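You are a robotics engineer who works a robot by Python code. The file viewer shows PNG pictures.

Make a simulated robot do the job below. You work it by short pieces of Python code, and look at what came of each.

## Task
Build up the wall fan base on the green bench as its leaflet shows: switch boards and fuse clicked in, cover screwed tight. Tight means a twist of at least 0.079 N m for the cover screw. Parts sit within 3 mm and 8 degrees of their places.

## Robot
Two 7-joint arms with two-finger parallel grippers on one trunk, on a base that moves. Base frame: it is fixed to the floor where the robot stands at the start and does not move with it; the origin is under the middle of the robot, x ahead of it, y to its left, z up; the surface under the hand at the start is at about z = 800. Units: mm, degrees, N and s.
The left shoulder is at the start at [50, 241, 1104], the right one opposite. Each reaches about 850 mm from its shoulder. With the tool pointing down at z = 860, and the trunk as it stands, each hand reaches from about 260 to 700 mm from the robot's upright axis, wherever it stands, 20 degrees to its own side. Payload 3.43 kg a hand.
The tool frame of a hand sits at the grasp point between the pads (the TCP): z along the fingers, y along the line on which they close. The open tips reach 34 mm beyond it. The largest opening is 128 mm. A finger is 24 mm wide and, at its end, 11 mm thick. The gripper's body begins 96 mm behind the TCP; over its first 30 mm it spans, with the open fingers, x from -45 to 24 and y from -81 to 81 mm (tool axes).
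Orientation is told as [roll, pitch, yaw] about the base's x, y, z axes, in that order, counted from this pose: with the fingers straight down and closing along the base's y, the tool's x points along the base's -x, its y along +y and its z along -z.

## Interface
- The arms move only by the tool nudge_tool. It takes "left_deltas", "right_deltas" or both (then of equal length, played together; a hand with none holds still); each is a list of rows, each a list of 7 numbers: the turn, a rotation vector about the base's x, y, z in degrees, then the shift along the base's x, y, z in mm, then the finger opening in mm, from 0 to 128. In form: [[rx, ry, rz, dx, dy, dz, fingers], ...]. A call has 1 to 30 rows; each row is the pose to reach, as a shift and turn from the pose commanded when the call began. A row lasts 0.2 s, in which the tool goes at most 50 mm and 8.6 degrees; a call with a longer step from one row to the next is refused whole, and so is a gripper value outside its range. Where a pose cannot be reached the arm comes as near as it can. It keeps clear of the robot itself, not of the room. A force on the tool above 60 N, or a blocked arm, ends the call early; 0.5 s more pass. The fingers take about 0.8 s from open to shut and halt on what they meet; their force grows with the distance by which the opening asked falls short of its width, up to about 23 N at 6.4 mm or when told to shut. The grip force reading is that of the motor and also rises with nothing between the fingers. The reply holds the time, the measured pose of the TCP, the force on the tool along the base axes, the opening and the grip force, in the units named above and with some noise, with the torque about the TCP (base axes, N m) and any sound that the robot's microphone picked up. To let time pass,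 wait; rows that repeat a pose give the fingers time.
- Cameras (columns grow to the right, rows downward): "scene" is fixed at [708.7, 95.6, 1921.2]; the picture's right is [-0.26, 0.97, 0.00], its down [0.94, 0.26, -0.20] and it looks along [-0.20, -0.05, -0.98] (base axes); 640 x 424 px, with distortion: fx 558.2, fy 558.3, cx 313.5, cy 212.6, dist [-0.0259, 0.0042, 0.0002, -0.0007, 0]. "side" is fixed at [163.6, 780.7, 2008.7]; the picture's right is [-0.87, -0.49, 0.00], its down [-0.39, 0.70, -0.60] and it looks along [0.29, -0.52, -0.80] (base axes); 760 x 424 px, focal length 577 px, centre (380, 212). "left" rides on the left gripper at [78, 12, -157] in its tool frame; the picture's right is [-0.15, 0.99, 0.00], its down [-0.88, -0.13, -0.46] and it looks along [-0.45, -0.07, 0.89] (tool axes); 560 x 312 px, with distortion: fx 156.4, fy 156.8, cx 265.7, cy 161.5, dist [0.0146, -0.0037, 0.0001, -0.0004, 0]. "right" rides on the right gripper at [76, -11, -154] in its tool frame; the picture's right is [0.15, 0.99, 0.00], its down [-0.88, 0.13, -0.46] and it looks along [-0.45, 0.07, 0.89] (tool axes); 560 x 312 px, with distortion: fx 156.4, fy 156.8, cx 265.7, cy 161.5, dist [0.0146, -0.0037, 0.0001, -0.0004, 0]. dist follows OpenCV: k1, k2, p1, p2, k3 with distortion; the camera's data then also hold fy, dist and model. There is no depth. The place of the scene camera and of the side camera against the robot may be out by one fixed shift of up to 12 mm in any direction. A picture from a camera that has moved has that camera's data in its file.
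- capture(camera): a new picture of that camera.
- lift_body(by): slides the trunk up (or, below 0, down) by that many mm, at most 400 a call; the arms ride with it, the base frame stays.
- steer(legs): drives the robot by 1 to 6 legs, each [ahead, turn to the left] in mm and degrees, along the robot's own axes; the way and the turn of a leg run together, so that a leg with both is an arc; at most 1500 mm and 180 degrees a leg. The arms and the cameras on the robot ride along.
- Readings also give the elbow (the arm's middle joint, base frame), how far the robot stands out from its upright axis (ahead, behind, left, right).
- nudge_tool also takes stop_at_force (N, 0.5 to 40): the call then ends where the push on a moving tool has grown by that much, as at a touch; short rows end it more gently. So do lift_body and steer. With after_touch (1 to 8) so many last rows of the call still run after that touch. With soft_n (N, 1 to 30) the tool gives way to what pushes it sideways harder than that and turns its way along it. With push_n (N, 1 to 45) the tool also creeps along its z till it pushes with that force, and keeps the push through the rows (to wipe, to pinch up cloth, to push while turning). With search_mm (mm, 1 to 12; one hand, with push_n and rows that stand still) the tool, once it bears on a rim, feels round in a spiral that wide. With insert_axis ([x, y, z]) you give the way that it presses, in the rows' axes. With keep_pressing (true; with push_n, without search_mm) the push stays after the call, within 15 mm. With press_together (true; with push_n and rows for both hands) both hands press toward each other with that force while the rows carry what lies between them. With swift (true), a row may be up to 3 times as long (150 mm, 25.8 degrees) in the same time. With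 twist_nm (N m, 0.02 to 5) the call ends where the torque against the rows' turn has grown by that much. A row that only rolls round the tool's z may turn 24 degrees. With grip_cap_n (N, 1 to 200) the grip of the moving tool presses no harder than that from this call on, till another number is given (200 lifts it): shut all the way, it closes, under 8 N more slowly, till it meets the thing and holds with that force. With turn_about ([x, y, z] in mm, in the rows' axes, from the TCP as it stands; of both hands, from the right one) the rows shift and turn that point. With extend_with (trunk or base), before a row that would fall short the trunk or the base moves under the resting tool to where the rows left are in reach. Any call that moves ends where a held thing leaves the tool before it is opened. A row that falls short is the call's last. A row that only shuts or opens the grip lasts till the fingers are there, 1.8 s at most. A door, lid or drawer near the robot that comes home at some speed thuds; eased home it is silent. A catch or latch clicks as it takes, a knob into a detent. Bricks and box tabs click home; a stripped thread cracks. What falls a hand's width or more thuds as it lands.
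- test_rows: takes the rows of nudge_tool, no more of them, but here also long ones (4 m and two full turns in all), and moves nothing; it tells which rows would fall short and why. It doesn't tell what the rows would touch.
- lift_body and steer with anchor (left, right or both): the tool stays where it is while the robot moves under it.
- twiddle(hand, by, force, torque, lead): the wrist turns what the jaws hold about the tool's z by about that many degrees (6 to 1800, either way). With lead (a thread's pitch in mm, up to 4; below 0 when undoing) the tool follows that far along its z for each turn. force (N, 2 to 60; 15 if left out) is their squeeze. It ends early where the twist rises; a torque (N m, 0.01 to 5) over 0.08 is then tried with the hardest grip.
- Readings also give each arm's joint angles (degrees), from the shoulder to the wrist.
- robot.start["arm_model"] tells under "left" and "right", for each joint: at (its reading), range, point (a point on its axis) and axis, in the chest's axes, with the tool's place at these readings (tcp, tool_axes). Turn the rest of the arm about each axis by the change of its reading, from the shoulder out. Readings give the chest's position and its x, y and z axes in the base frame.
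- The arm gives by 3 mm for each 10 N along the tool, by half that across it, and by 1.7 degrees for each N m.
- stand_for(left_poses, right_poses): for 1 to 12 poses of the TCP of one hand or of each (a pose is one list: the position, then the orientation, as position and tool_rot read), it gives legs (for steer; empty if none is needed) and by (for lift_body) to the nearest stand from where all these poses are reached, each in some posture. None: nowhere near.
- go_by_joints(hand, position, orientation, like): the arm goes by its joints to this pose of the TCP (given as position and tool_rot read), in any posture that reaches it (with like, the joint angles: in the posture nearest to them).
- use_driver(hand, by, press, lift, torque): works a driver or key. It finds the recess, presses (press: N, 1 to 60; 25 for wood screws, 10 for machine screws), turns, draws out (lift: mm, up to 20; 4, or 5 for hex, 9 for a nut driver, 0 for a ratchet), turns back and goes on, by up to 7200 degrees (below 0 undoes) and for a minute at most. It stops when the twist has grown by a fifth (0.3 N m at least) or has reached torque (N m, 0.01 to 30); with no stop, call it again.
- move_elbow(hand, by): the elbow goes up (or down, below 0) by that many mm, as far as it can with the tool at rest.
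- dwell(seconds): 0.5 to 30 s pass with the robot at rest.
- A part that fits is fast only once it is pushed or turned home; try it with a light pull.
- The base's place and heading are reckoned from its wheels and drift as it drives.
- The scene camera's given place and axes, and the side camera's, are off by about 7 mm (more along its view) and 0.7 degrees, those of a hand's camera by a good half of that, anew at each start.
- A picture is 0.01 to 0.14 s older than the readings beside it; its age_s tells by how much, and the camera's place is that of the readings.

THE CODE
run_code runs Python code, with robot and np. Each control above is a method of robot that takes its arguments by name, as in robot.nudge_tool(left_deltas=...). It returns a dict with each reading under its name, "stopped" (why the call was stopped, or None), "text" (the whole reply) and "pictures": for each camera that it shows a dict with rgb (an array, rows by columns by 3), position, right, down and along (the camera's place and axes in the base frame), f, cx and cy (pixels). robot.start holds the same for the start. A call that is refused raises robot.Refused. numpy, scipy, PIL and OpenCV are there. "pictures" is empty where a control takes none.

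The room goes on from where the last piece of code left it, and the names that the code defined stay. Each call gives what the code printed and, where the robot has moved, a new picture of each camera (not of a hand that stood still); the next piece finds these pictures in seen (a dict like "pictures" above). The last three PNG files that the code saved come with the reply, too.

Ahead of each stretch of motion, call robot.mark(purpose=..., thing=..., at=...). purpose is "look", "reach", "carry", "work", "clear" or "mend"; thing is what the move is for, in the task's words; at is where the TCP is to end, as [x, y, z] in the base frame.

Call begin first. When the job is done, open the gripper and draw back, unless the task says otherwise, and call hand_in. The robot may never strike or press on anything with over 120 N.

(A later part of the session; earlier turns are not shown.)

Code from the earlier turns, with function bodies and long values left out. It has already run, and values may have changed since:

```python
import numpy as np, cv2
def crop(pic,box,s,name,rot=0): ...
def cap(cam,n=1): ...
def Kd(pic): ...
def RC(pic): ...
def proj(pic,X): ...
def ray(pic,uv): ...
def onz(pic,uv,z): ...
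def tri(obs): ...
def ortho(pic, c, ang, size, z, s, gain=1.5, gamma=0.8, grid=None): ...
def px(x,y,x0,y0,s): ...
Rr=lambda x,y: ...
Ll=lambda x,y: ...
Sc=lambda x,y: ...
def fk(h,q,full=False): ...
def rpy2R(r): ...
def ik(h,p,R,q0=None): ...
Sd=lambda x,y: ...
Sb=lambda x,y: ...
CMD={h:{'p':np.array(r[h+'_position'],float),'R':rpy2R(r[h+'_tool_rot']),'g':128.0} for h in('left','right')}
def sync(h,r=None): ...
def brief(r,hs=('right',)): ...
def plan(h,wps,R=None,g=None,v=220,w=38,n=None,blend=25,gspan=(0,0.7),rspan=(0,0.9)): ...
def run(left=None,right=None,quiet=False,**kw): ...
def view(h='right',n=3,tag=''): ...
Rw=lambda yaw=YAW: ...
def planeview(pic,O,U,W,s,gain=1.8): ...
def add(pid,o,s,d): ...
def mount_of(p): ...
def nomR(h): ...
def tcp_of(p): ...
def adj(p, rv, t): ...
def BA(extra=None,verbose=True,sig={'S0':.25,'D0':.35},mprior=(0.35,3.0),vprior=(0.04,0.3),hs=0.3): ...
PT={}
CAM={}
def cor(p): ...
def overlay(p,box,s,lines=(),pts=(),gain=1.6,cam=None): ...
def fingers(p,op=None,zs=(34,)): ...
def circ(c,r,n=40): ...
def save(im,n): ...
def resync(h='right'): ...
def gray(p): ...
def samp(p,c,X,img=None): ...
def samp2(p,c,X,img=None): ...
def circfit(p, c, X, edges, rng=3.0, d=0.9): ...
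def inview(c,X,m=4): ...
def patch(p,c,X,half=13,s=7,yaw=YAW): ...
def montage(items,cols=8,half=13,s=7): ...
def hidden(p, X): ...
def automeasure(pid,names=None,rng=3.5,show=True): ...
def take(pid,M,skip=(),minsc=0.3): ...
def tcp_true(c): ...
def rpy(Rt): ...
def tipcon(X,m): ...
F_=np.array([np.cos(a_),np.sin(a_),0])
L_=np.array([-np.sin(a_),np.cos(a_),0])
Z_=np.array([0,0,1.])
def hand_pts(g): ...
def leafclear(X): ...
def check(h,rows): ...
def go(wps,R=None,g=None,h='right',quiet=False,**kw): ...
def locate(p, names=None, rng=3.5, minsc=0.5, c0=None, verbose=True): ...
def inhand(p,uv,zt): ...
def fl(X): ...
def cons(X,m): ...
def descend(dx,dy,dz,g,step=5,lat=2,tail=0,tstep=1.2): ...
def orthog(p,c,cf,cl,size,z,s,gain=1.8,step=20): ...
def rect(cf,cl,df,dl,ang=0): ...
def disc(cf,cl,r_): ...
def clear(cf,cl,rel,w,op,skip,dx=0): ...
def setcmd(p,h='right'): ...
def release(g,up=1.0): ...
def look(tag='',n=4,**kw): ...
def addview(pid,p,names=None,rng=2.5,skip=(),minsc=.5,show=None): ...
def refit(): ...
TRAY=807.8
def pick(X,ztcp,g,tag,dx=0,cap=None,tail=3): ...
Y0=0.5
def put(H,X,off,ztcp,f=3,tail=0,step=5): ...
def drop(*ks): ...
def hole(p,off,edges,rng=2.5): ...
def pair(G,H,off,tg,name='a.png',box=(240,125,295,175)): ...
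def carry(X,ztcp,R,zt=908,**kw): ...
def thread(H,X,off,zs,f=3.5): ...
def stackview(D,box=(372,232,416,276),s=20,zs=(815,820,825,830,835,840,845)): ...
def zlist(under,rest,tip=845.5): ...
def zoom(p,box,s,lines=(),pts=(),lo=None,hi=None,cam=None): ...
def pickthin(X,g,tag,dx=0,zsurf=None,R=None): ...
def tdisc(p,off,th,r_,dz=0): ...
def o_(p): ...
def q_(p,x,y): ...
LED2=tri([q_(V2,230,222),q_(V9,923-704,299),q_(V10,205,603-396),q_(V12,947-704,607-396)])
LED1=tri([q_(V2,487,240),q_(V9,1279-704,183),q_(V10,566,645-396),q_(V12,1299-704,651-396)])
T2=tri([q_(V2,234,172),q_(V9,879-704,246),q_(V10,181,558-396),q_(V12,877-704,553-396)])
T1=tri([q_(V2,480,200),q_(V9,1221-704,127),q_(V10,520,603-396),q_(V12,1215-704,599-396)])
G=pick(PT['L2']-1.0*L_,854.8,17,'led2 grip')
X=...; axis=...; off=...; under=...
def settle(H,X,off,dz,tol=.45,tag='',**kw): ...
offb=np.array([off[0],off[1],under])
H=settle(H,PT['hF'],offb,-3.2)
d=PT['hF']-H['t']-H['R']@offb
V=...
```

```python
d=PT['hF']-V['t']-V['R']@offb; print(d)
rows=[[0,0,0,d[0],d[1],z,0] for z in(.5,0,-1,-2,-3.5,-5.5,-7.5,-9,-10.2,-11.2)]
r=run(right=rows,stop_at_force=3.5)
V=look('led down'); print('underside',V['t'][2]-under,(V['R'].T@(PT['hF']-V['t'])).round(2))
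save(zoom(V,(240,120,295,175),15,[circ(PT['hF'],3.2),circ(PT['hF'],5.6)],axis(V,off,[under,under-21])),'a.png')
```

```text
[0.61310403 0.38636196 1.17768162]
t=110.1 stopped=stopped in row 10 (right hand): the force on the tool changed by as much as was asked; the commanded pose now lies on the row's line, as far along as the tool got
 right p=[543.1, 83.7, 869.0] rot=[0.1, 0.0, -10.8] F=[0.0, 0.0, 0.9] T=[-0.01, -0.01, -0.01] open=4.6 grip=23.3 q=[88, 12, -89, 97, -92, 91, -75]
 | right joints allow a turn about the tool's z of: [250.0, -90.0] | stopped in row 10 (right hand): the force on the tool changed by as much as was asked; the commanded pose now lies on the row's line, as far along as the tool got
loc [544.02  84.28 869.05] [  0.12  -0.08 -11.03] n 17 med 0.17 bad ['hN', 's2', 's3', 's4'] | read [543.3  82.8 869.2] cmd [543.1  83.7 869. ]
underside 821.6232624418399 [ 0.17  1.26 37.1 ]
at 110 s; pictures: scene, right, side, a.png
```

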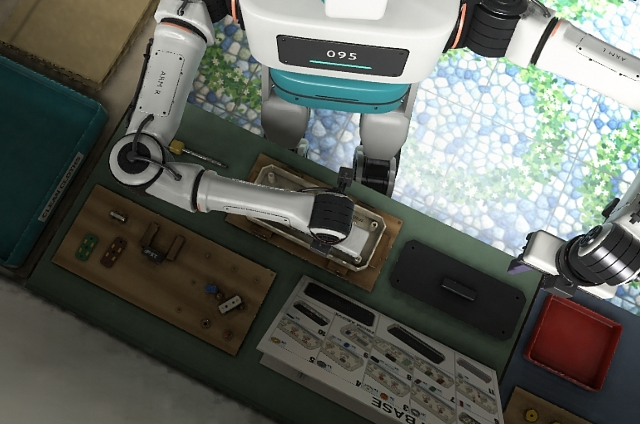

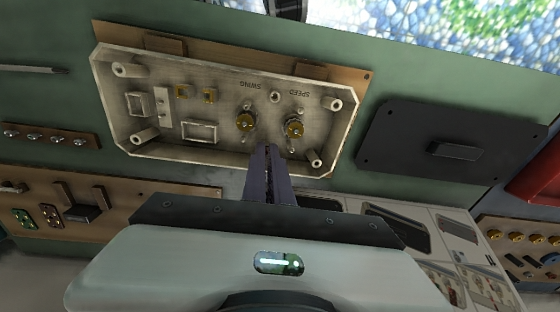

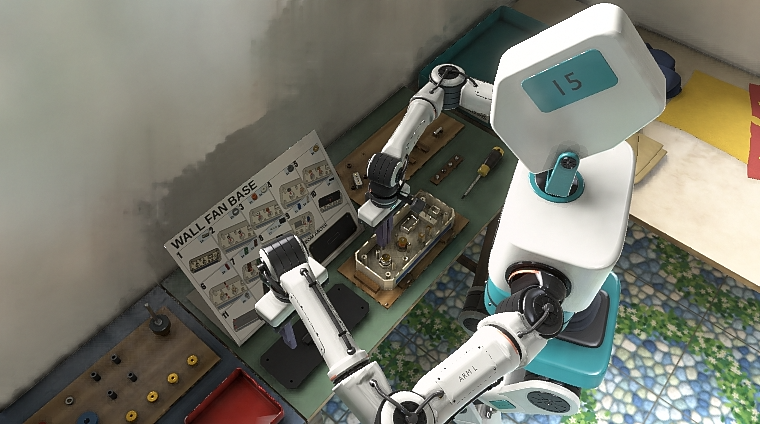

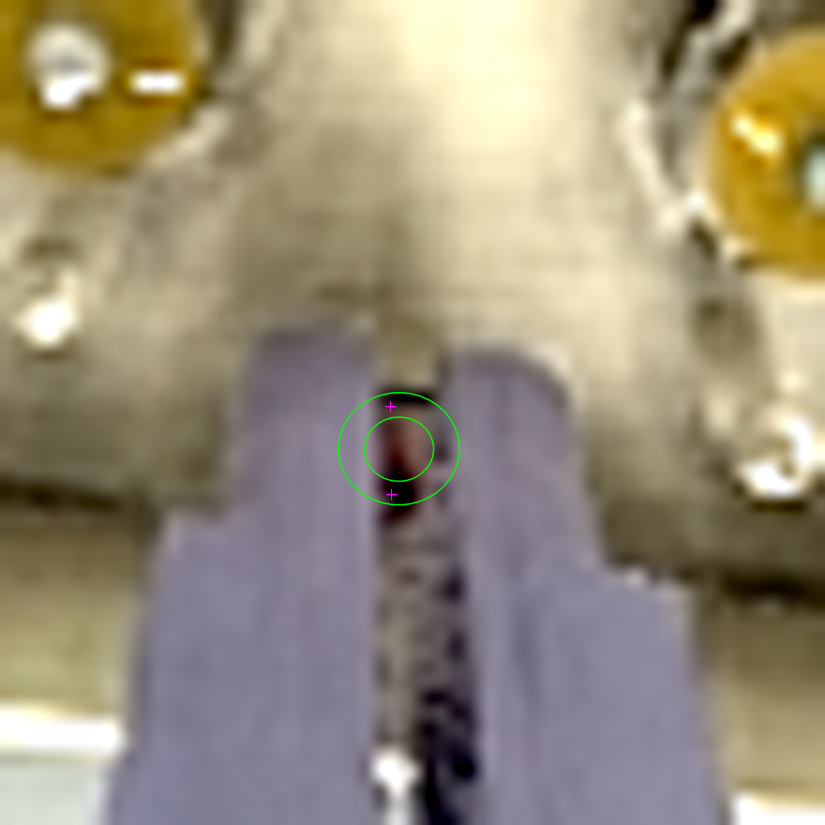

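```python
robot.mark(purpose='clear',thing='first red pin',at=[544,84,905])
release(16,up=0.4)
X=PT['L1']-0.5*L_
robot.mark(purpose='reach',thing='second red pin',at=[X[0],X[1],856])
t=CMD['right']['p']; M=650*F_+80*L_
go([[t[0],t[1],905],[M[0],M[1],905],[X[0],X[1],900],[X[0],X[1],872]],Rw(),17,blend=25,v=240)
V15=H=look('led1 hover',n=6)
save(zoom(H,(225,115,335,180),13,fingers(H),[[*PT[k][:2],z] for k in('L1','L2') for z in(808,815,829)]),'a.png')
D=cap('side',6); save(zoom(D,(362,215,425,285),14,cam=CAM['D0'],hi=200),'b.png')
```

```text
rows 11 leaflet clearance 12.6
t=114.2 stopped=None
 right p=[766.0, -56.5, 872.4] rot=[0.2, 0.1, -11.4] F=[0.6, 0.3, -0.2] T=[0.0, -0.01, -0.02] open=16.8 grip=0.0 q=[89, 18, -87, 56, -92, 91, -123]
 | right joints allow a turn about the tool's z of: [290.0, -40.0]
loc [764.94 -56.55 872.39] [  0.1    0.15 -11.41] n 8 med 0.11 bad [] | read [765.4 -56.  871.8] cmd [765.7 -56.1 872. ]
at 114 s; pictures: scene, right, side, a.png, b.png
```

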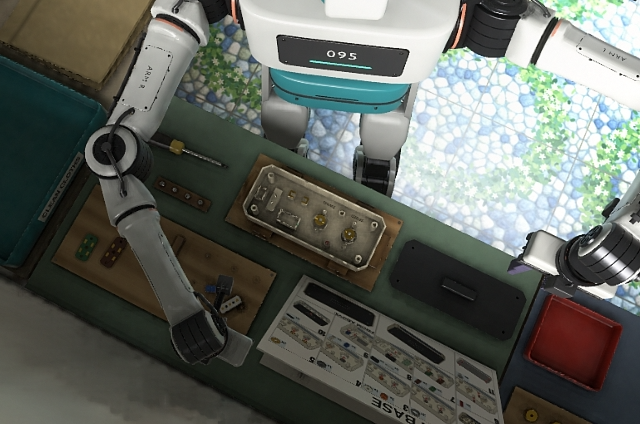

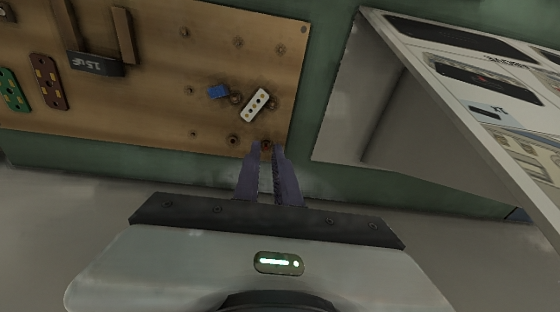

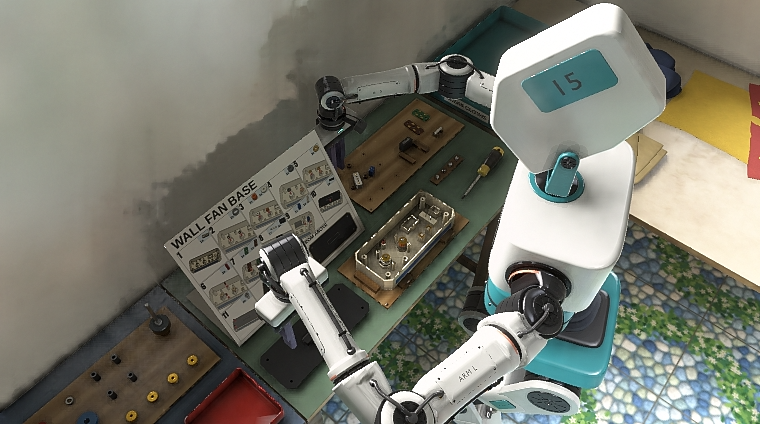

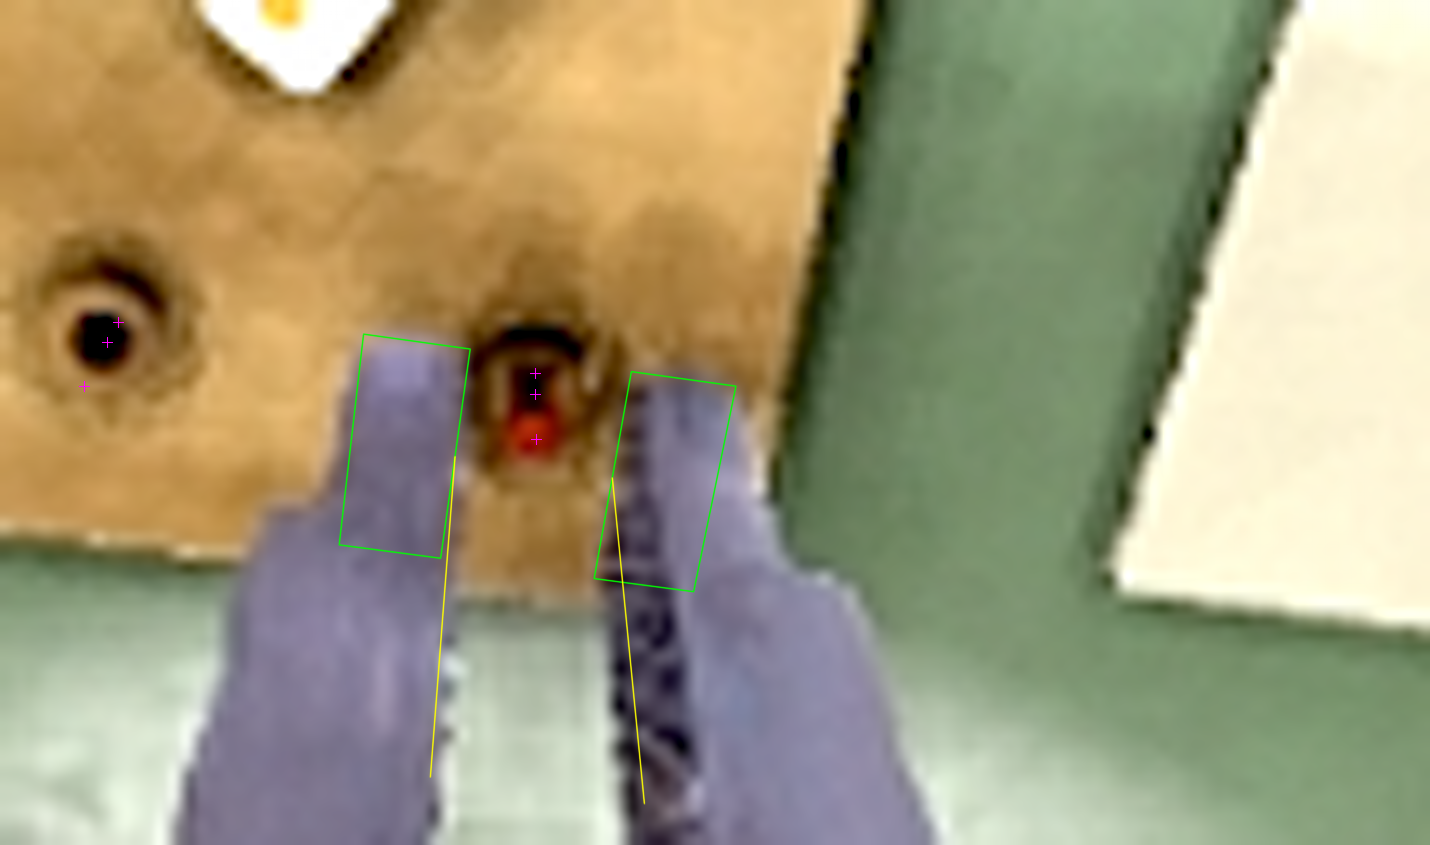

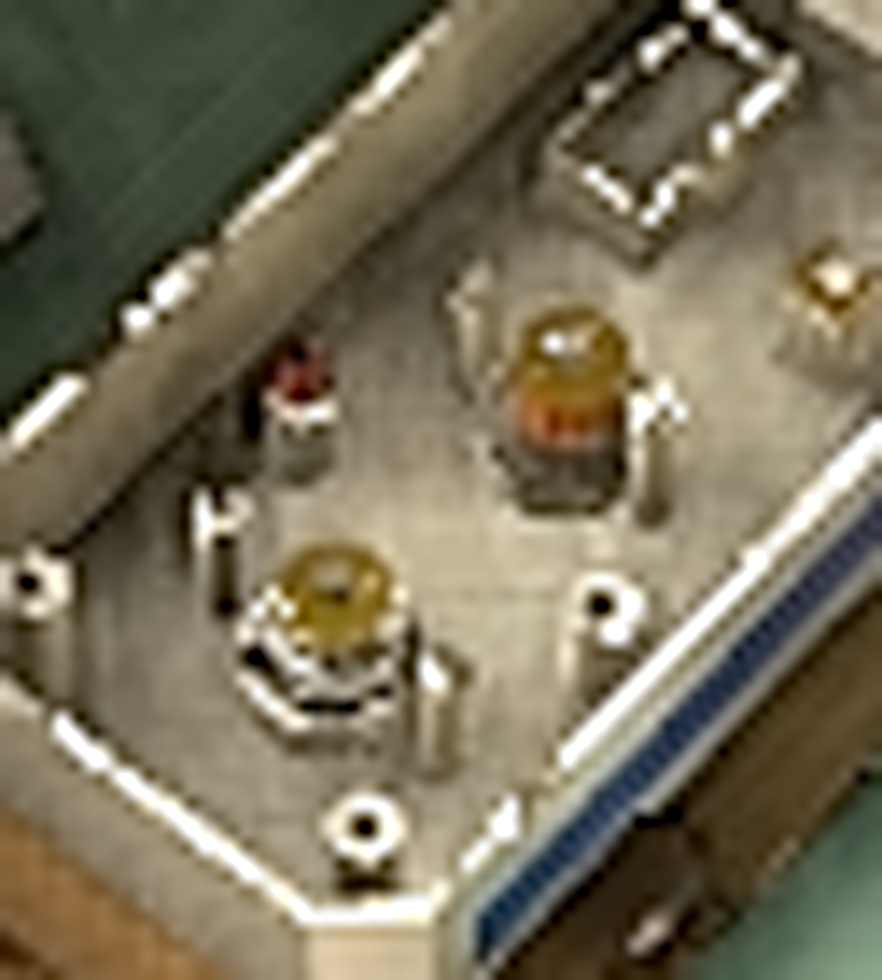

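```python
drop('hF','s1','s2','s3','s4')
XL=PT['L1']-.3*F_
G=pick(XL-0.9*L_,854.8,17,'led1 grip')
if G is not None and 2<G['open']<9:
    off=G['R'].T@(XL-G['t']); off[1]=.8; under=G['t'][2]-TRAY; print('off',off,'under',under)
    offb=np.array([off[0],off[1],under])
    X=PT['hN']-Rw()@off
    robot.mark(purpose='carry',thing='second red pin',at=[X[0],X[1],869])
    t=CMD['right']['p']; M=650*F_+84*L_
    go([[t[0],t[1],920],[M[0],M[1],920],[X[0],X[1],920],[X[0],X[1],832+under+4]],Rw(),blend=22,v=240)
    drop('hN')
    H=look('led over hN',n=8)
    bx=(250,126,284,166)
    save(np.hstack([zoom(G,bx,20,[],axis(G,off,[under,under-21])),zoom(H,bx,20,[circ(PT['hN'],3.2),circ(PT['hN'],5.6)],axis(H,off,[under,under-21]))]),'a.png')
    print('to go',(PT['hN']-H['t']-H['R']@offb).round(2))
```

```text
t=116.8 stopped=None
 right p=[765.7, -56.0, 853.3] rot=[0.2, 0.1, -11.5] F=[-0.6, 0.3, -1.4] T=[-0.02, 0.0, 0.01] open=4.8 grip=23.4 q=[87, 19, -88, 56, -93, 89, -123]
 | left_mean force: [-0.08, 0.11, -0.05] | right_mean force: [0.23, 0.02, 0.04] | right joints allow a turn about the tool's z of: [290.0, -40.0]
loc [764.89 -56.88 854.57] [  0.15   0.12 -11.53] n 6 med 0.12 bad [] | read [765.4 -56.9 854. ] cmd [765.3 -56.4 854.8]
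part in tool [-0.42  0.44 32.57]
off [-0.41372554  0.8        32.57580693] under 46.769330755044734
rows 14 leaflet clearance 13.5
t=120.0 stopped=None
 right p=[478.0, 99.5, 883.4] rot=[0.2, 0.1, -11.5] F=[0.5, 0.0, -0.3] T=[-0.02, 0.02, -0.01] open=4.8 grip=23.4 q=[90, 7, -88, 105, -90, 92, -63]
 | right joints allow a turn about the tool's z of: [230.0, -110.0]
loc [478.91  99.73 882.53] [ 1.600e-01 -1.000e-02 -1.146e+01] n 10 med 0.13 bad [] | read [478.6  98.7 882.1] cmd [477.4  97.6 882.8]
to go [-1.55 -2.27 -3.81]
at 120 s; pictures: scene, right, side, a.png
```

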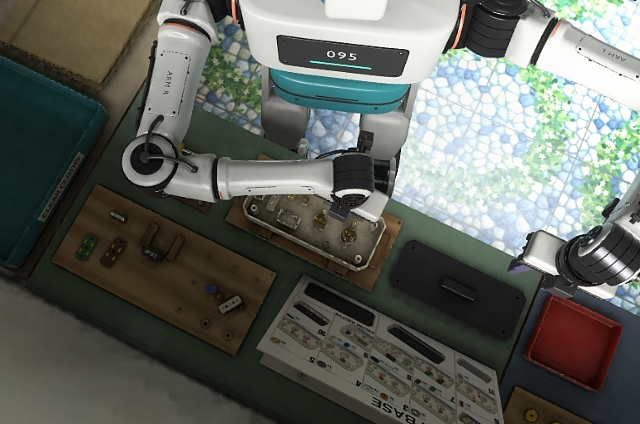

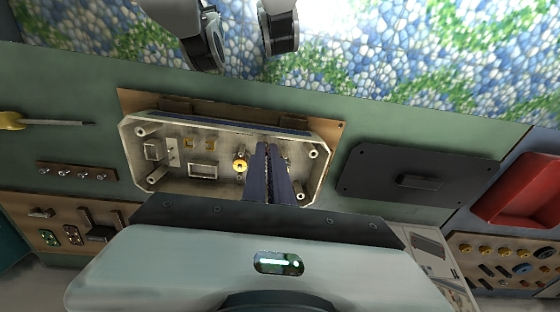

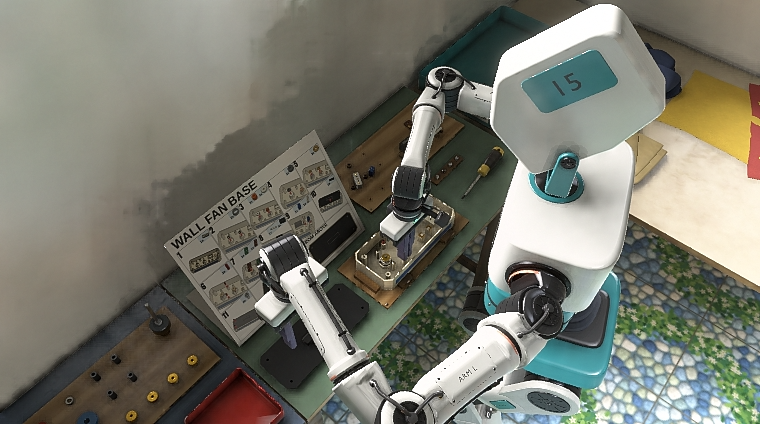

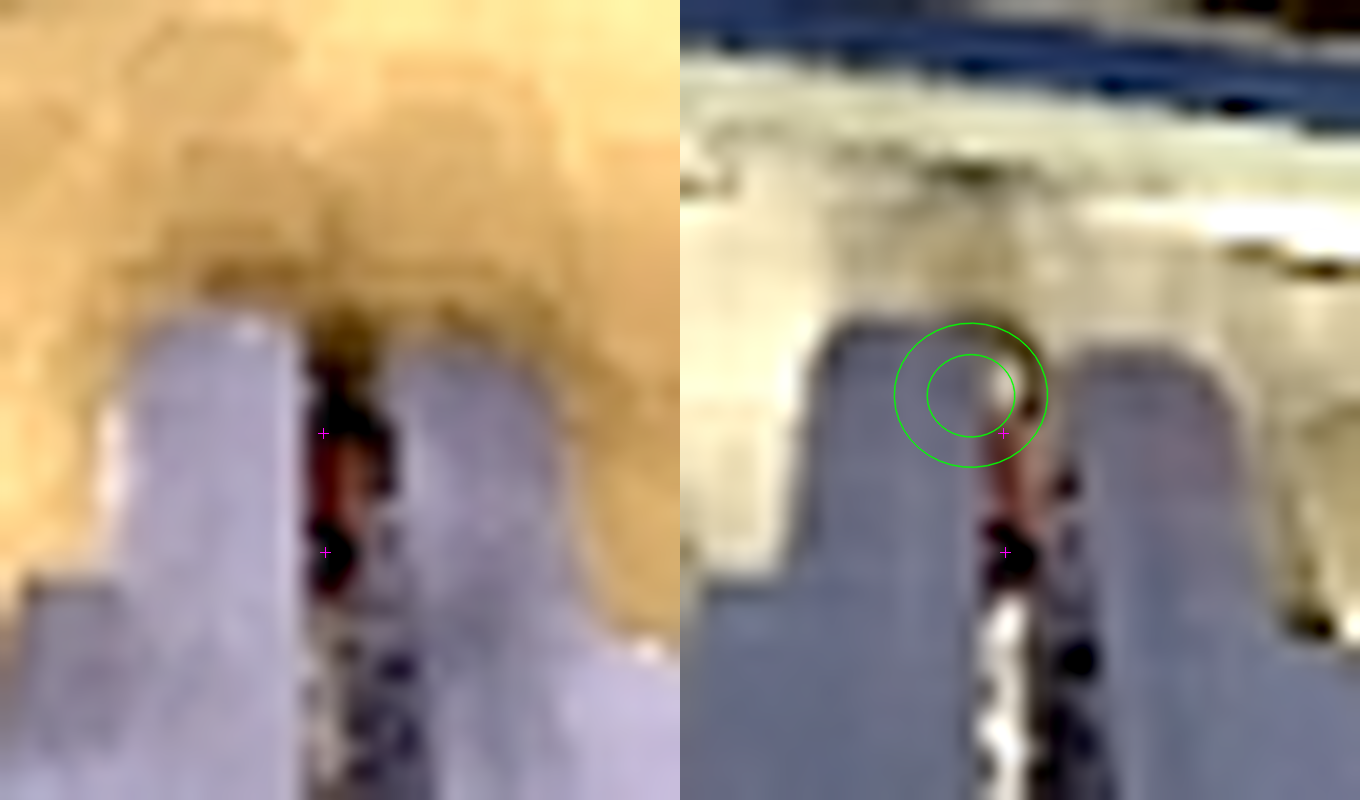

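```python
H=settle(H,PT['hN'],offb,-2.3)
d=PT['hN']-H['t']-H['R']@offb
if np.linalg.norm(d[:2])<1.3:
    k=.4 if np.linalg.norm(d[:2])<.7 else .7
    r=run(right=[[0,0,0,d[0]*k,d[1]*k,832+under+z-H['t'][2],0] for z in(1,0,-1,-2.2,-4,-6,-8,-9.3,-10.3,-11.3,-12.3)],stop_at_force=3.5)
    V=look('led down'); print('underside',V['t'][2]-under,(V['R'].T@(PT['hN']-V['t'])).round(2))
    save(zoom(V,(240,120,295,175),15,[circ(PT['hN'],3.2),circ(PT['hN'],5.6)],axis(V,off,[under,under-21])),'a.png')
```

```text
loc [477.2   97.72 879.63] [  0.02   0.11 -11.49] n 10 med 0.1 bad [] | read [475.5  95.6 880.1] cmd [477.4  97.5 880.2]
left to go [ 0.27 -0.17 -0.9 ]
t=122.5 stopped=stopped in row 6 (right hand): the force on the tool changed by as much as was asked; the commanded pose now lies on the row's line, as far along as the tool got
 right p=[477.1, 97.1, 877.4] rot=[0.2, 0.1, -11.5] F=[0.8, 0.3, -0.1] T=[0.03, -0.02, 0.0] open=4.8 grip=23.4 q=[90, 8, -89, 106, -90, 91, -62]
 | right joints allow a turn about the tool's z of: [230.0, -110.0] | stopped in row 6 (right hand): the force on the tool changed by as much as was asked; the commanded pose now lies on the row's line, as far along as the tool got
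loc [477.31  97.32 878.06] [ 8.000e-02  1.000e-02 -1.148e+01] n 9 med 0.1 bad [] | read [476.3  94.7 877.6] cmd [477.1  97.1 877.4]
underside 831.2921431232809 [-0.45  1.01 46.1 ]
at 122 s; pictures: scene, right, side, a.png
```

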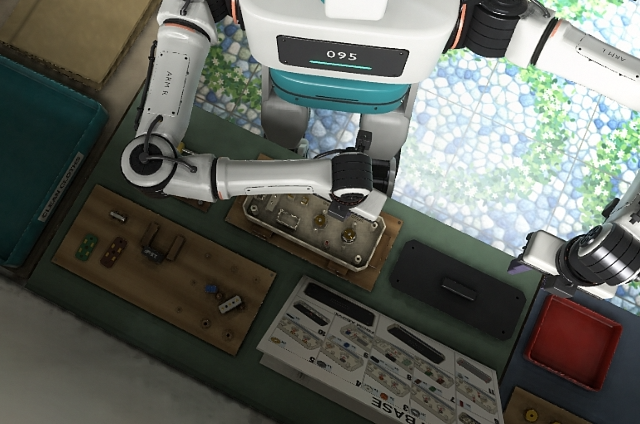

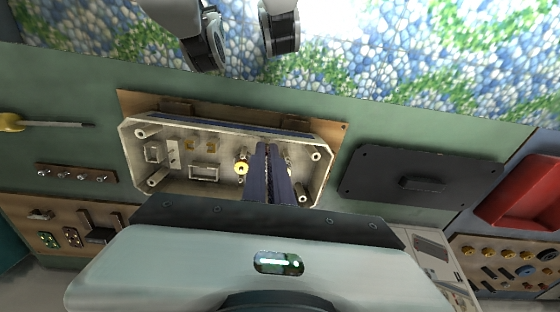

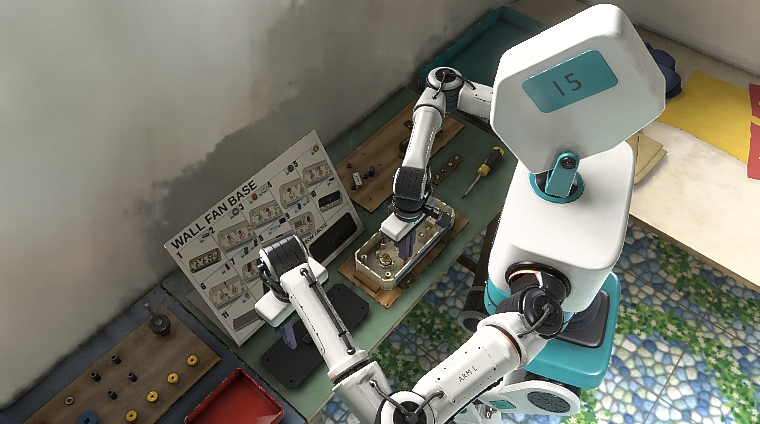

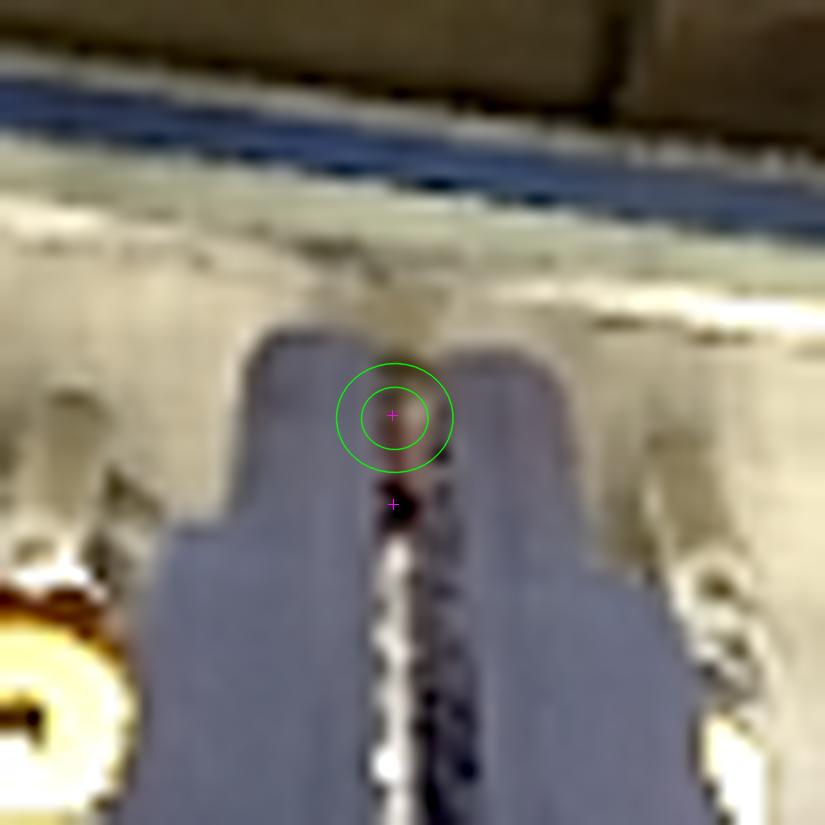

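```python
r=run(right=[[0,0,0,0,0,0,0]]*2,push_n=5,search_mm=2)
V=look('led down'); print('underside',V['t'][2]-under,(V['R'].T@(PT['hN']-V['t'])).round(2))
save(zoom(V,(240,120,295,175),15,[circ(PT['hN'],3.2),circ(PT['hN'],5.6)],axis(V,off,[under,under-21])),'a.png')
```

```text
t=125.4 stopped=stopped in row 2 (right hand): it sank and bears again, or is held from two sides; the commanded pose is now the measured one
 right p=[476.8, 96.5, 868.9] rot=[0.2, 0.1, -11.5] F=[0.8, -0.1, -0.2] T=[0.0, 0.01, 0.01] open=4.8 grip=23.2 q=[89, 8, -90, 106, -91, 90, -62]
 | left_mean force: [0.04, -0.15, -0.17] | right_mean force: [-0.12, 0.59, 2.61] | right joints allow a turn about the tool's z of: [240.0, -110.0] | the right tool went since the first touch: [0.0, 0.0, -9.6] | stopped in row 2 (right hand): it sank and bears again, or is held from two sides; the commanded pose is now the measured one
loc [476.76  97.11 868.34] [  0.09  -0.03 -11.41] n 9 med 0.11 bad ['bNL', 'bNR'] | read [475.5  96.9 867.5] cmd [476.8  96.5 868.9]
underside 821.5690756896108 [-0.91  1.34 36.38]
at 125 s; pictures: scene, right, side, a.png
```

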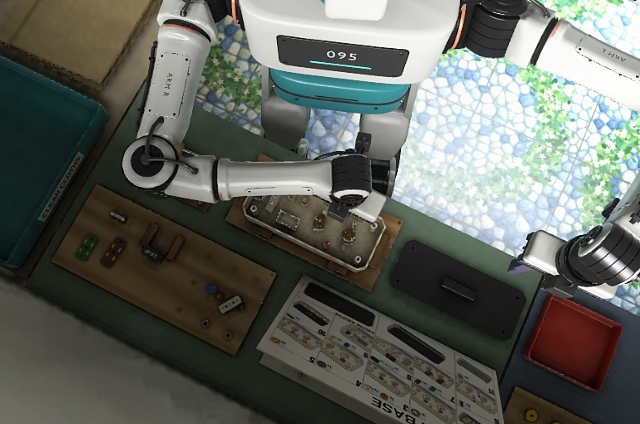

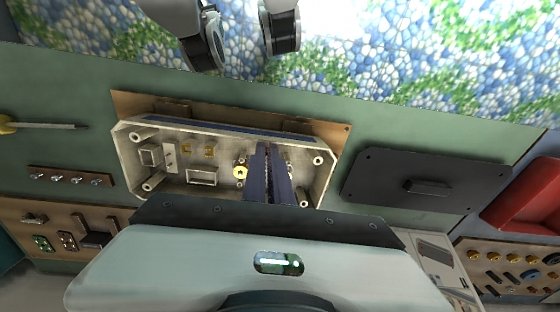

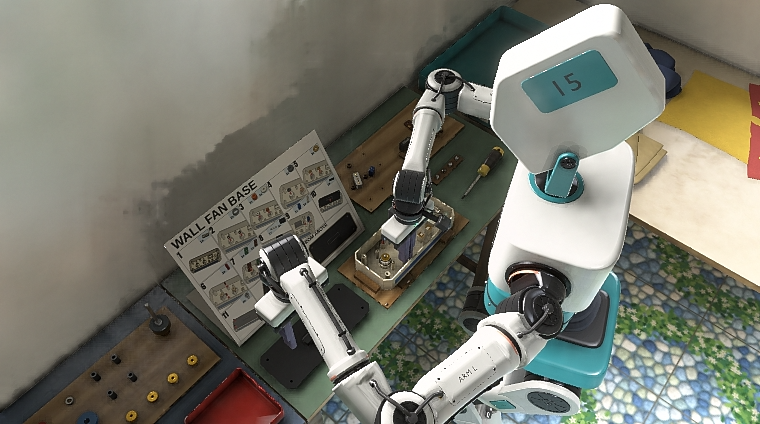

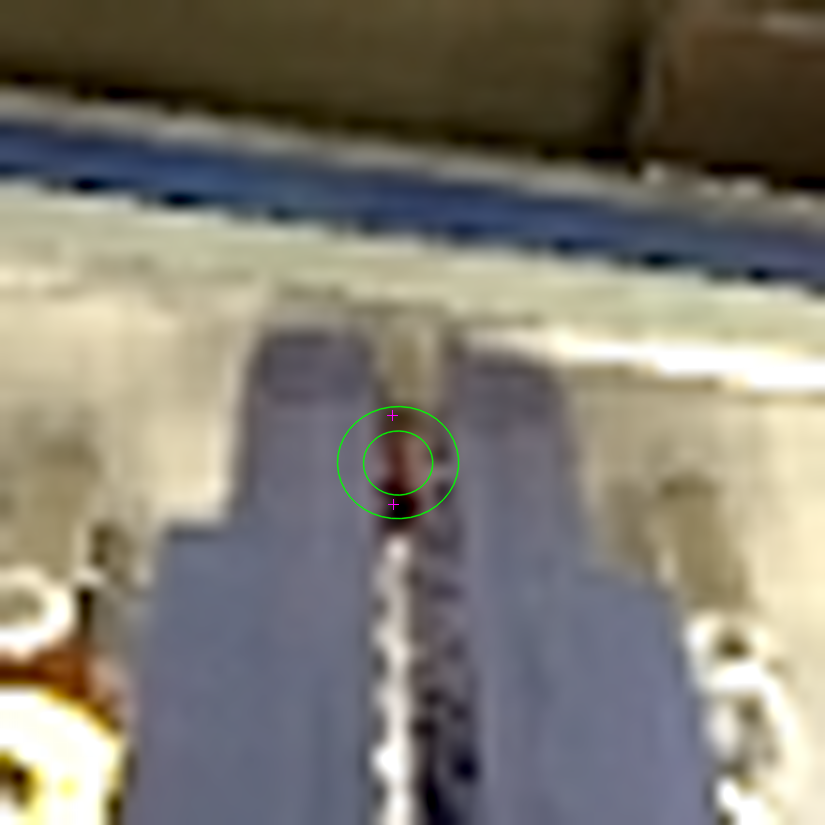

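```python
def yaw_of(a,b): d=PT[b]-PT[a]; return np.degrees(np.arctan2(d[1],d[0]))
refit()
print([ (k,fl(PT[k]).round(2)) for k in('brownN','brown','brownF','greenN','green','greenF','sp1','sp2')],yaw_of('brownN','brownF'),yaw_of('greenN','greenF'))
robot.mark(purpose='clear',thing='second red pin',at=[477,97,905])
release(16,up=0.4)
X=PT['brown']
robot.mark(purpose='reach',thing='brown switch board',at=[X[0],X[1],842])
carry(X,860,Rw(yaw_of('brownN','brownF')),g=37,gspan=(.25,.7))
V16=H=look('brown hover',n=6)
save(zoom(H,(190,95,330,190),10,fingers(H),[PT[k] for k in('brownN','brown','brownF','greenN','green','greenF')]),'a.png')
```

```text
mount [  0.03   0.35  -0.    -1.35  -1.65 -11.63] sd [0.05 0.06 0.07 0.32 0.42 0.68]
D0 [ 0.11  0.07 -0.31 -2.18 -6.48  1.29] rms 0.26 [('led2', [-0.4, 0.9])]
R1 [ 0.01 -0.05  0.   -0.2   0.02  0.18] rms 0.25 [('pinN', [0.2, 0.7])]
S0 [ -0.88   0.2   -0.11   2.92 -12.78  -6.68] rms 0.23 []
V10 [-0.01  0.06  0.01  0.48  0.48  0.86] rms 0.16 []
V11 [-0.01 -0.04 -0.03  0.11  1.12  0.3 ] rms 0.28 [('sp2', [1.0, 0.2]), ('s1N', [0.7, -0.3])]
V12 [ 0.01 -0.01  0.02  0.1  -0.01 -0.52] rms 0.1 []
V13 [-0.   -0.    0.03  0.62 -0.39 -0.44] rms 0.11 []
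V2 [0.01 0.04 0.01 0.39 0.02 0.54] rms 0.25 [('capFR', [0.3, -0.8])]
V3 [-0.04  0.01 -0.07 -0.   -0.39 -0.16] rms 0.21 [('cup2', [-0.2, 1.3])]
V4 [ 0.01  0.01 -0.02 -0.76 -0.57  0.18] rms 0.14 []
V5 [ 0.01 -0.    0.04  0.05 -1.09 -0.66] rms 0.11 []
V6 [-0.03  0.06 -0.05  0.22  0.68 -0.34] rms 0.28 [('sp2', [-0.1, -1.1]), ('padFR', [0.8, 0.1])]
V7 [ 0.04 -0.01  0.09 -0.02  0.05 -0.75] rms 0.1 []
V8 [ 0.02 -0.02 -0.03 -0.36  0.16 -0.66] rms 0.17 []
V9 [-0.02 -0.03  0.   -0.41  0.11  0.77] rms 0.13 []
sec 21
[('brownN', array([ 696.4 , -189.04,  811.33])), ('brown', array([ 721.37, -191.61,  811.29])), ('brownF', array([ 746.19, -193.84,  811.29])), ('greenN', array([ 717.27, -245.92,  810.89])), ('green', array([ 737.35, -245.91,  810.88])), ('greenF', array([ 757.54, -246.15,  810.89])), ('sp1', array([483.05, 219.31, 845.31])), ('sp2', array([483.46, 155.57, 845.16]))] -16.504832650630018 -11.328717656983782
rows 17 leaflet clearance 85.6
t=130.5 stopped=None
 right p=[672.5, -326.9, 857.7] rot=[0.1, -0.1, -16.3] F=[0.0, -0.1, 0.1] T=[0.02, 0.0, 0.01] open=36.5 grip=0.2 q=[83, 67, -84, 92, -92, 90, -130]
 | right joints allow a turn about the tool's z of: [300.0, -40.0]
loc [ 671.76 -326.68  858.41] [  0.11  -0.17 -16.27] n 6 med 0.11 bad [] | read [ 672.2 -327.2  858.4] cmd [ 671.6 -325.7  860. ]
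at 131 s; pictures: scene, right, side, a.png
```

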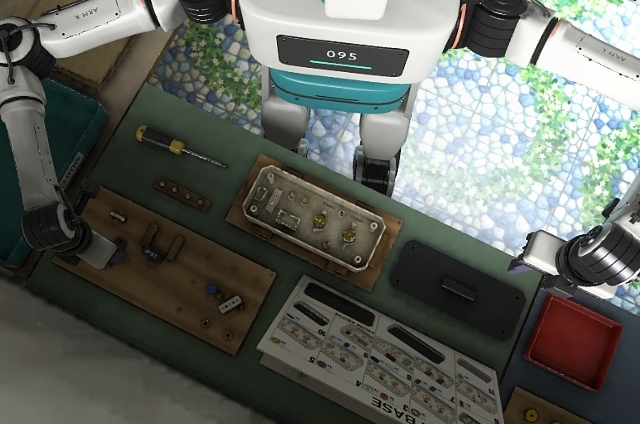

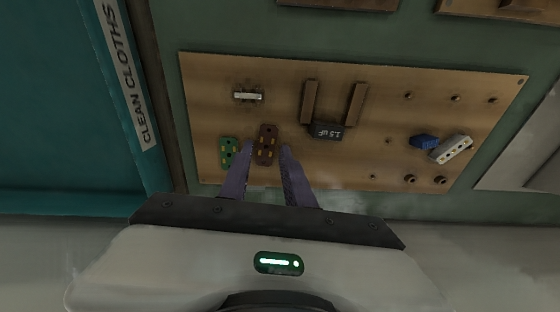

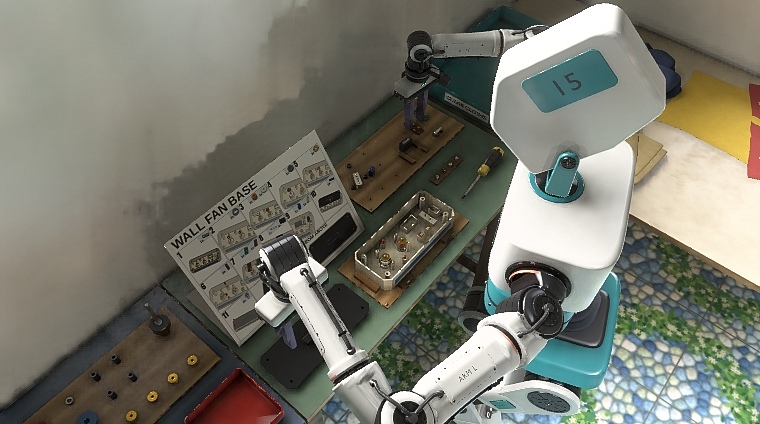

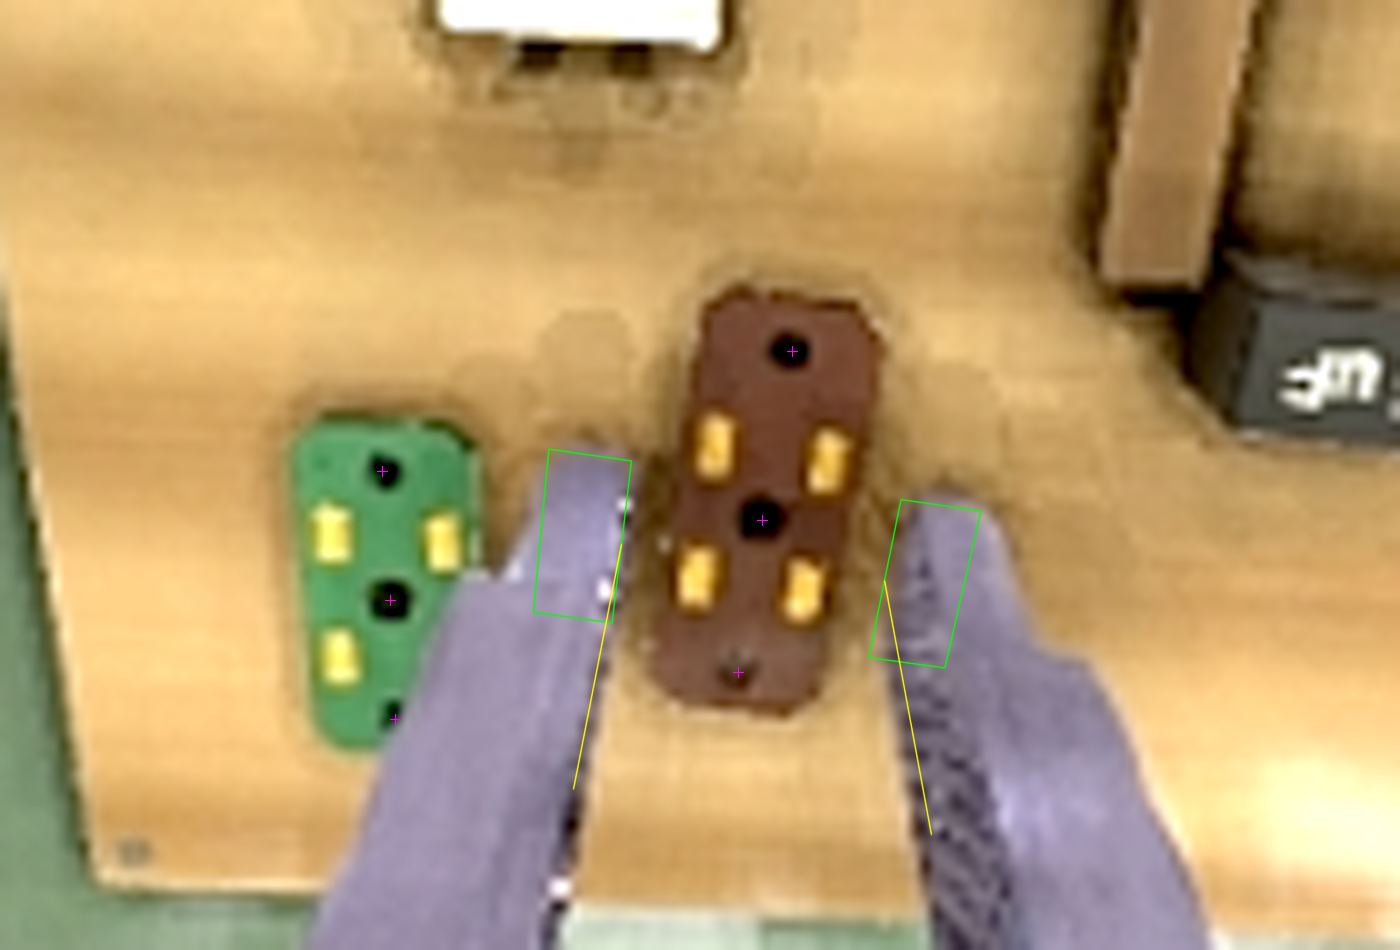

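```python
print([(k,fl(PT[k]).round(2)) for k in('bFR','bFL','bNL','bNR','s1N','s2N','s2F','p1N','p2N','p2F')])
drop('brown','brownN','brownF')
G=pickthin(PT['brown'],37,'brown grip')
def holes3(p,off,half):
    return np.array([hole(p,off+[x,0,0],[(r_,1)],2.5) for x,r_ in((half,2.3),(0,3),(-half,2.3))])
if G is not None:
    off=G['off']*[1,0,1]+[0,Y0,0]; hs=holes3(G,off,25); under=G['t'][2]-TRAY; print('under',under)
    save(zoom(G,(235,120,300,185),14,[circ(G['t']+G['R']@h,2.4) for h in hs]),'a.png')
```

```text
[('bFR', array([520.65,  27.9 , 849.16])), ('bFL', array([520.27, 255.61, 849.06])), ('bNL', array([446.64, 255.78, 849.17])), ('bNR', array([446.91,  27.7 , 849.16])), ('s1N', array([458.79, 219.48, 842.2 ])), ('s2N', array([464.09, 155.45, 842.66])), ('s2F', array([503.5 , 155.63, 842.02])), ('p1N', array([458.55, 219.13, 847.48])), ('p2N', array([463.66, 154.86, 848.14])), ('p2F', array([502.78, 155.88, 846.63]))]
t=133.3 stopped=stopped in row 10 (right hand): the force on the tool changed by as much as was asked; the commanded pose now lies on the row's line, as far along as the tool got
 right p=[670.6, -326.3, 842.8] rot=[0.1, -0.1, -16.3] F=[-0.6, -0.5, 0.1] T=[-0.04, 0.01, 0.02] open=36.5 grip=0.1 q=[82, 67, -85, 92, -93, 88, -130]
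 | right joints allow a turn about the tool's z of: [300.0, -40.0] | stopped in row 10 (right hand): the force on the tool changed by as much as was asked; the commanded pose now lies on the row's line, as far along as the tool got
t=134.5 stopped=None
 right p=[670.5, -326.3, 842.8] rot=[0.1, -0.1, -16.3] F=[0.6, 0.9, 0.7] T=[-0.04, -0.03, -0.03] open=25.0 grip=23.0 q=[82, 67, -85, 92, -93, 88, -130]
 | left_mean force: [-0.11, -0.07, 0.08] | right_mean force: [-0.05, 0.1, 0.02] | right joints allow a turn about the tool's z of: [300.0, -40.0]
loc [ 670.1  -325.68  842.45] [  0.08  -0.28 -16.28] n 5 med 0.04 bad [] | read [ 669.6 -326.3  842.6] cmd [ 670.6 -326.3  842.8]
part in tool [-1.26  0.31 31.17]
hole in tool [24.27  0.64 31.17] score 0.88
hole in tool [-1.33  0.78 31.17] score 0.56
hole in tool [-29.11   0.42  31.19] score 0.35
under 34.65265198411623
at 135 s; pictures: scene, right, side, a.png
```

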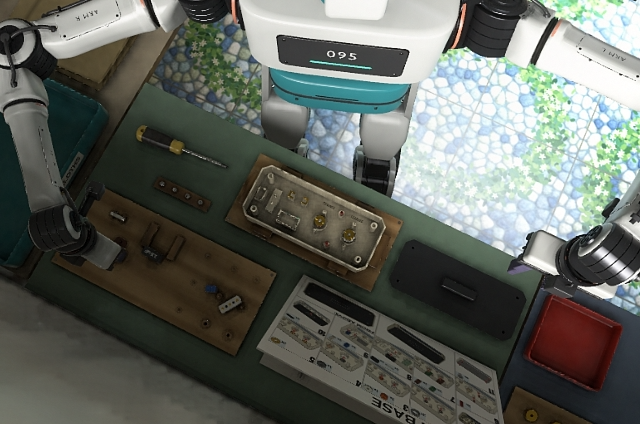

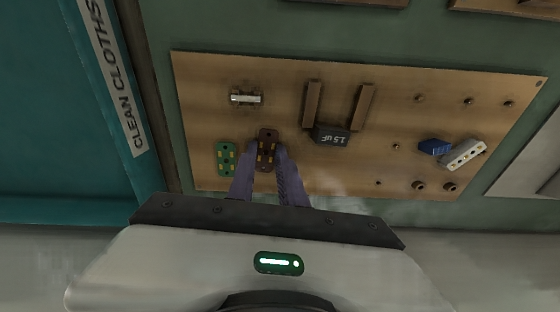

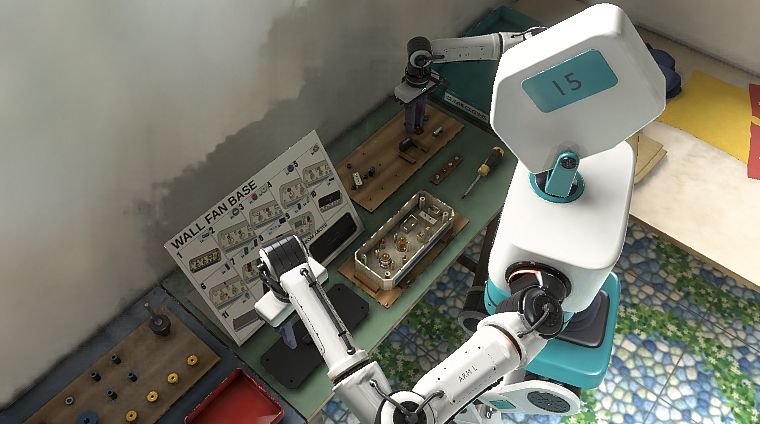

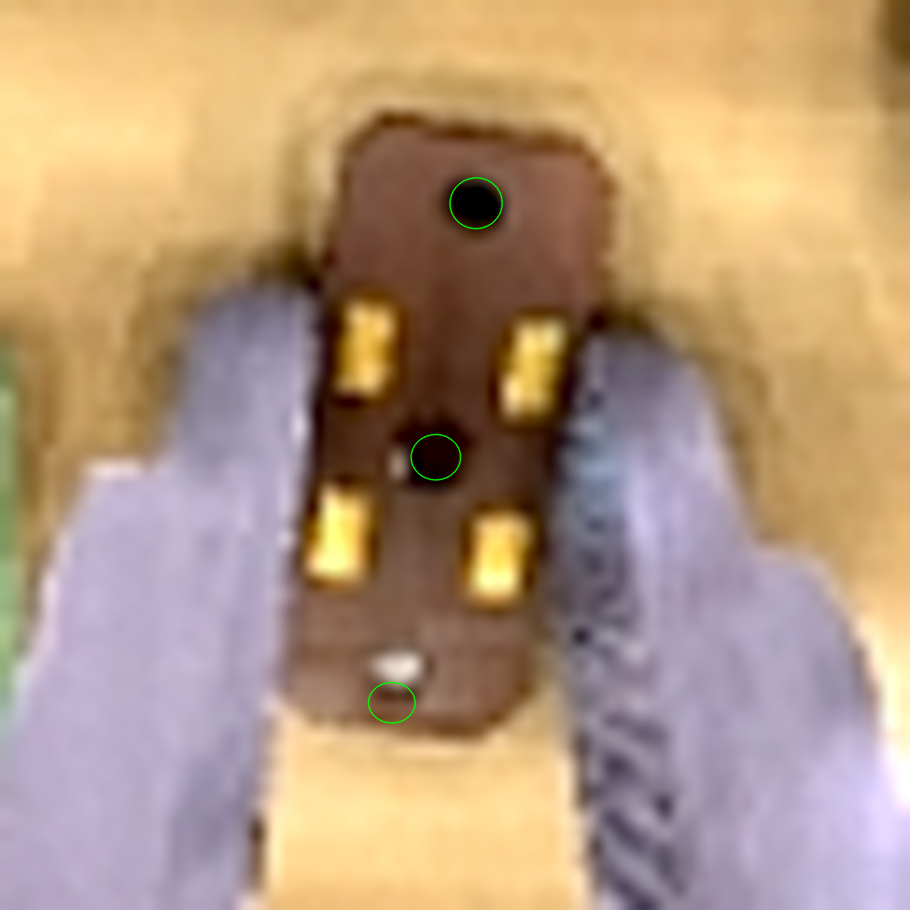

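```python
off=np.array([-1.05,.7,G['off'][2]])
SP1=483.35*F_+219.35*L_+845.3*Z_; SP2=483.6*F_+155.55*L_+845.3*Z_
X=SP1-Rw(-10.9)@off
robot.mark(purpose='carry',thing='brown switch board',at=[X[0],X[1],842+under])
carry(X,848.5+under+4,Rw(-10.9),zt=910)
H=look('brown over sp1',n=8)
hs=holes3(H,off,25)
posts1=[SP1+F_*d+[0,0,2.5] for d in(-24.9,24.9)]
save(zoom(H,(235,115,300,185),14,[circ(H['t']+H['R']@(off+[x,0,0]),2.4) for x in(-25,0,25)],posts1+[SP1]),'a.png')
print('to go',(SP1-H['t']-H['R']@off).round(2))
```

```text
rows 18 leaflet clearance 65.6
t=138.4 stopped=None
 right p=[516.1, 122.3, 886.8] rot=[-0.1, 0.0, -11.2] F=[-0.3, -0.1, -0.1] T=[0.03, 0.0, 0.01] open=25.0 grip=23.3 q=[88, 4, -86, 94, -91, 94, -70]
 | right joints allow a turn about the tool's z of: [240.0, -100.0]
loc [515.5  122.77 886.13] [ -0.24  -0.07 -11.27] n 8 med 0.18 bad ['bNL', 'cFR', 'cNR'] | read [516.6 121.7 885.8] cmd [515.2 122.6 887.2]
hole in tool [25.33  0.14 31.17] score 0.49
hole in tool [-1.45  0.49 31.17] score 0.79
hole in tool [-26.09   0.64  31.17] score 0.94
to go [-0.35 -0.03 -9.66]
at 138 s; pictures: scene, right, side, a.png
```

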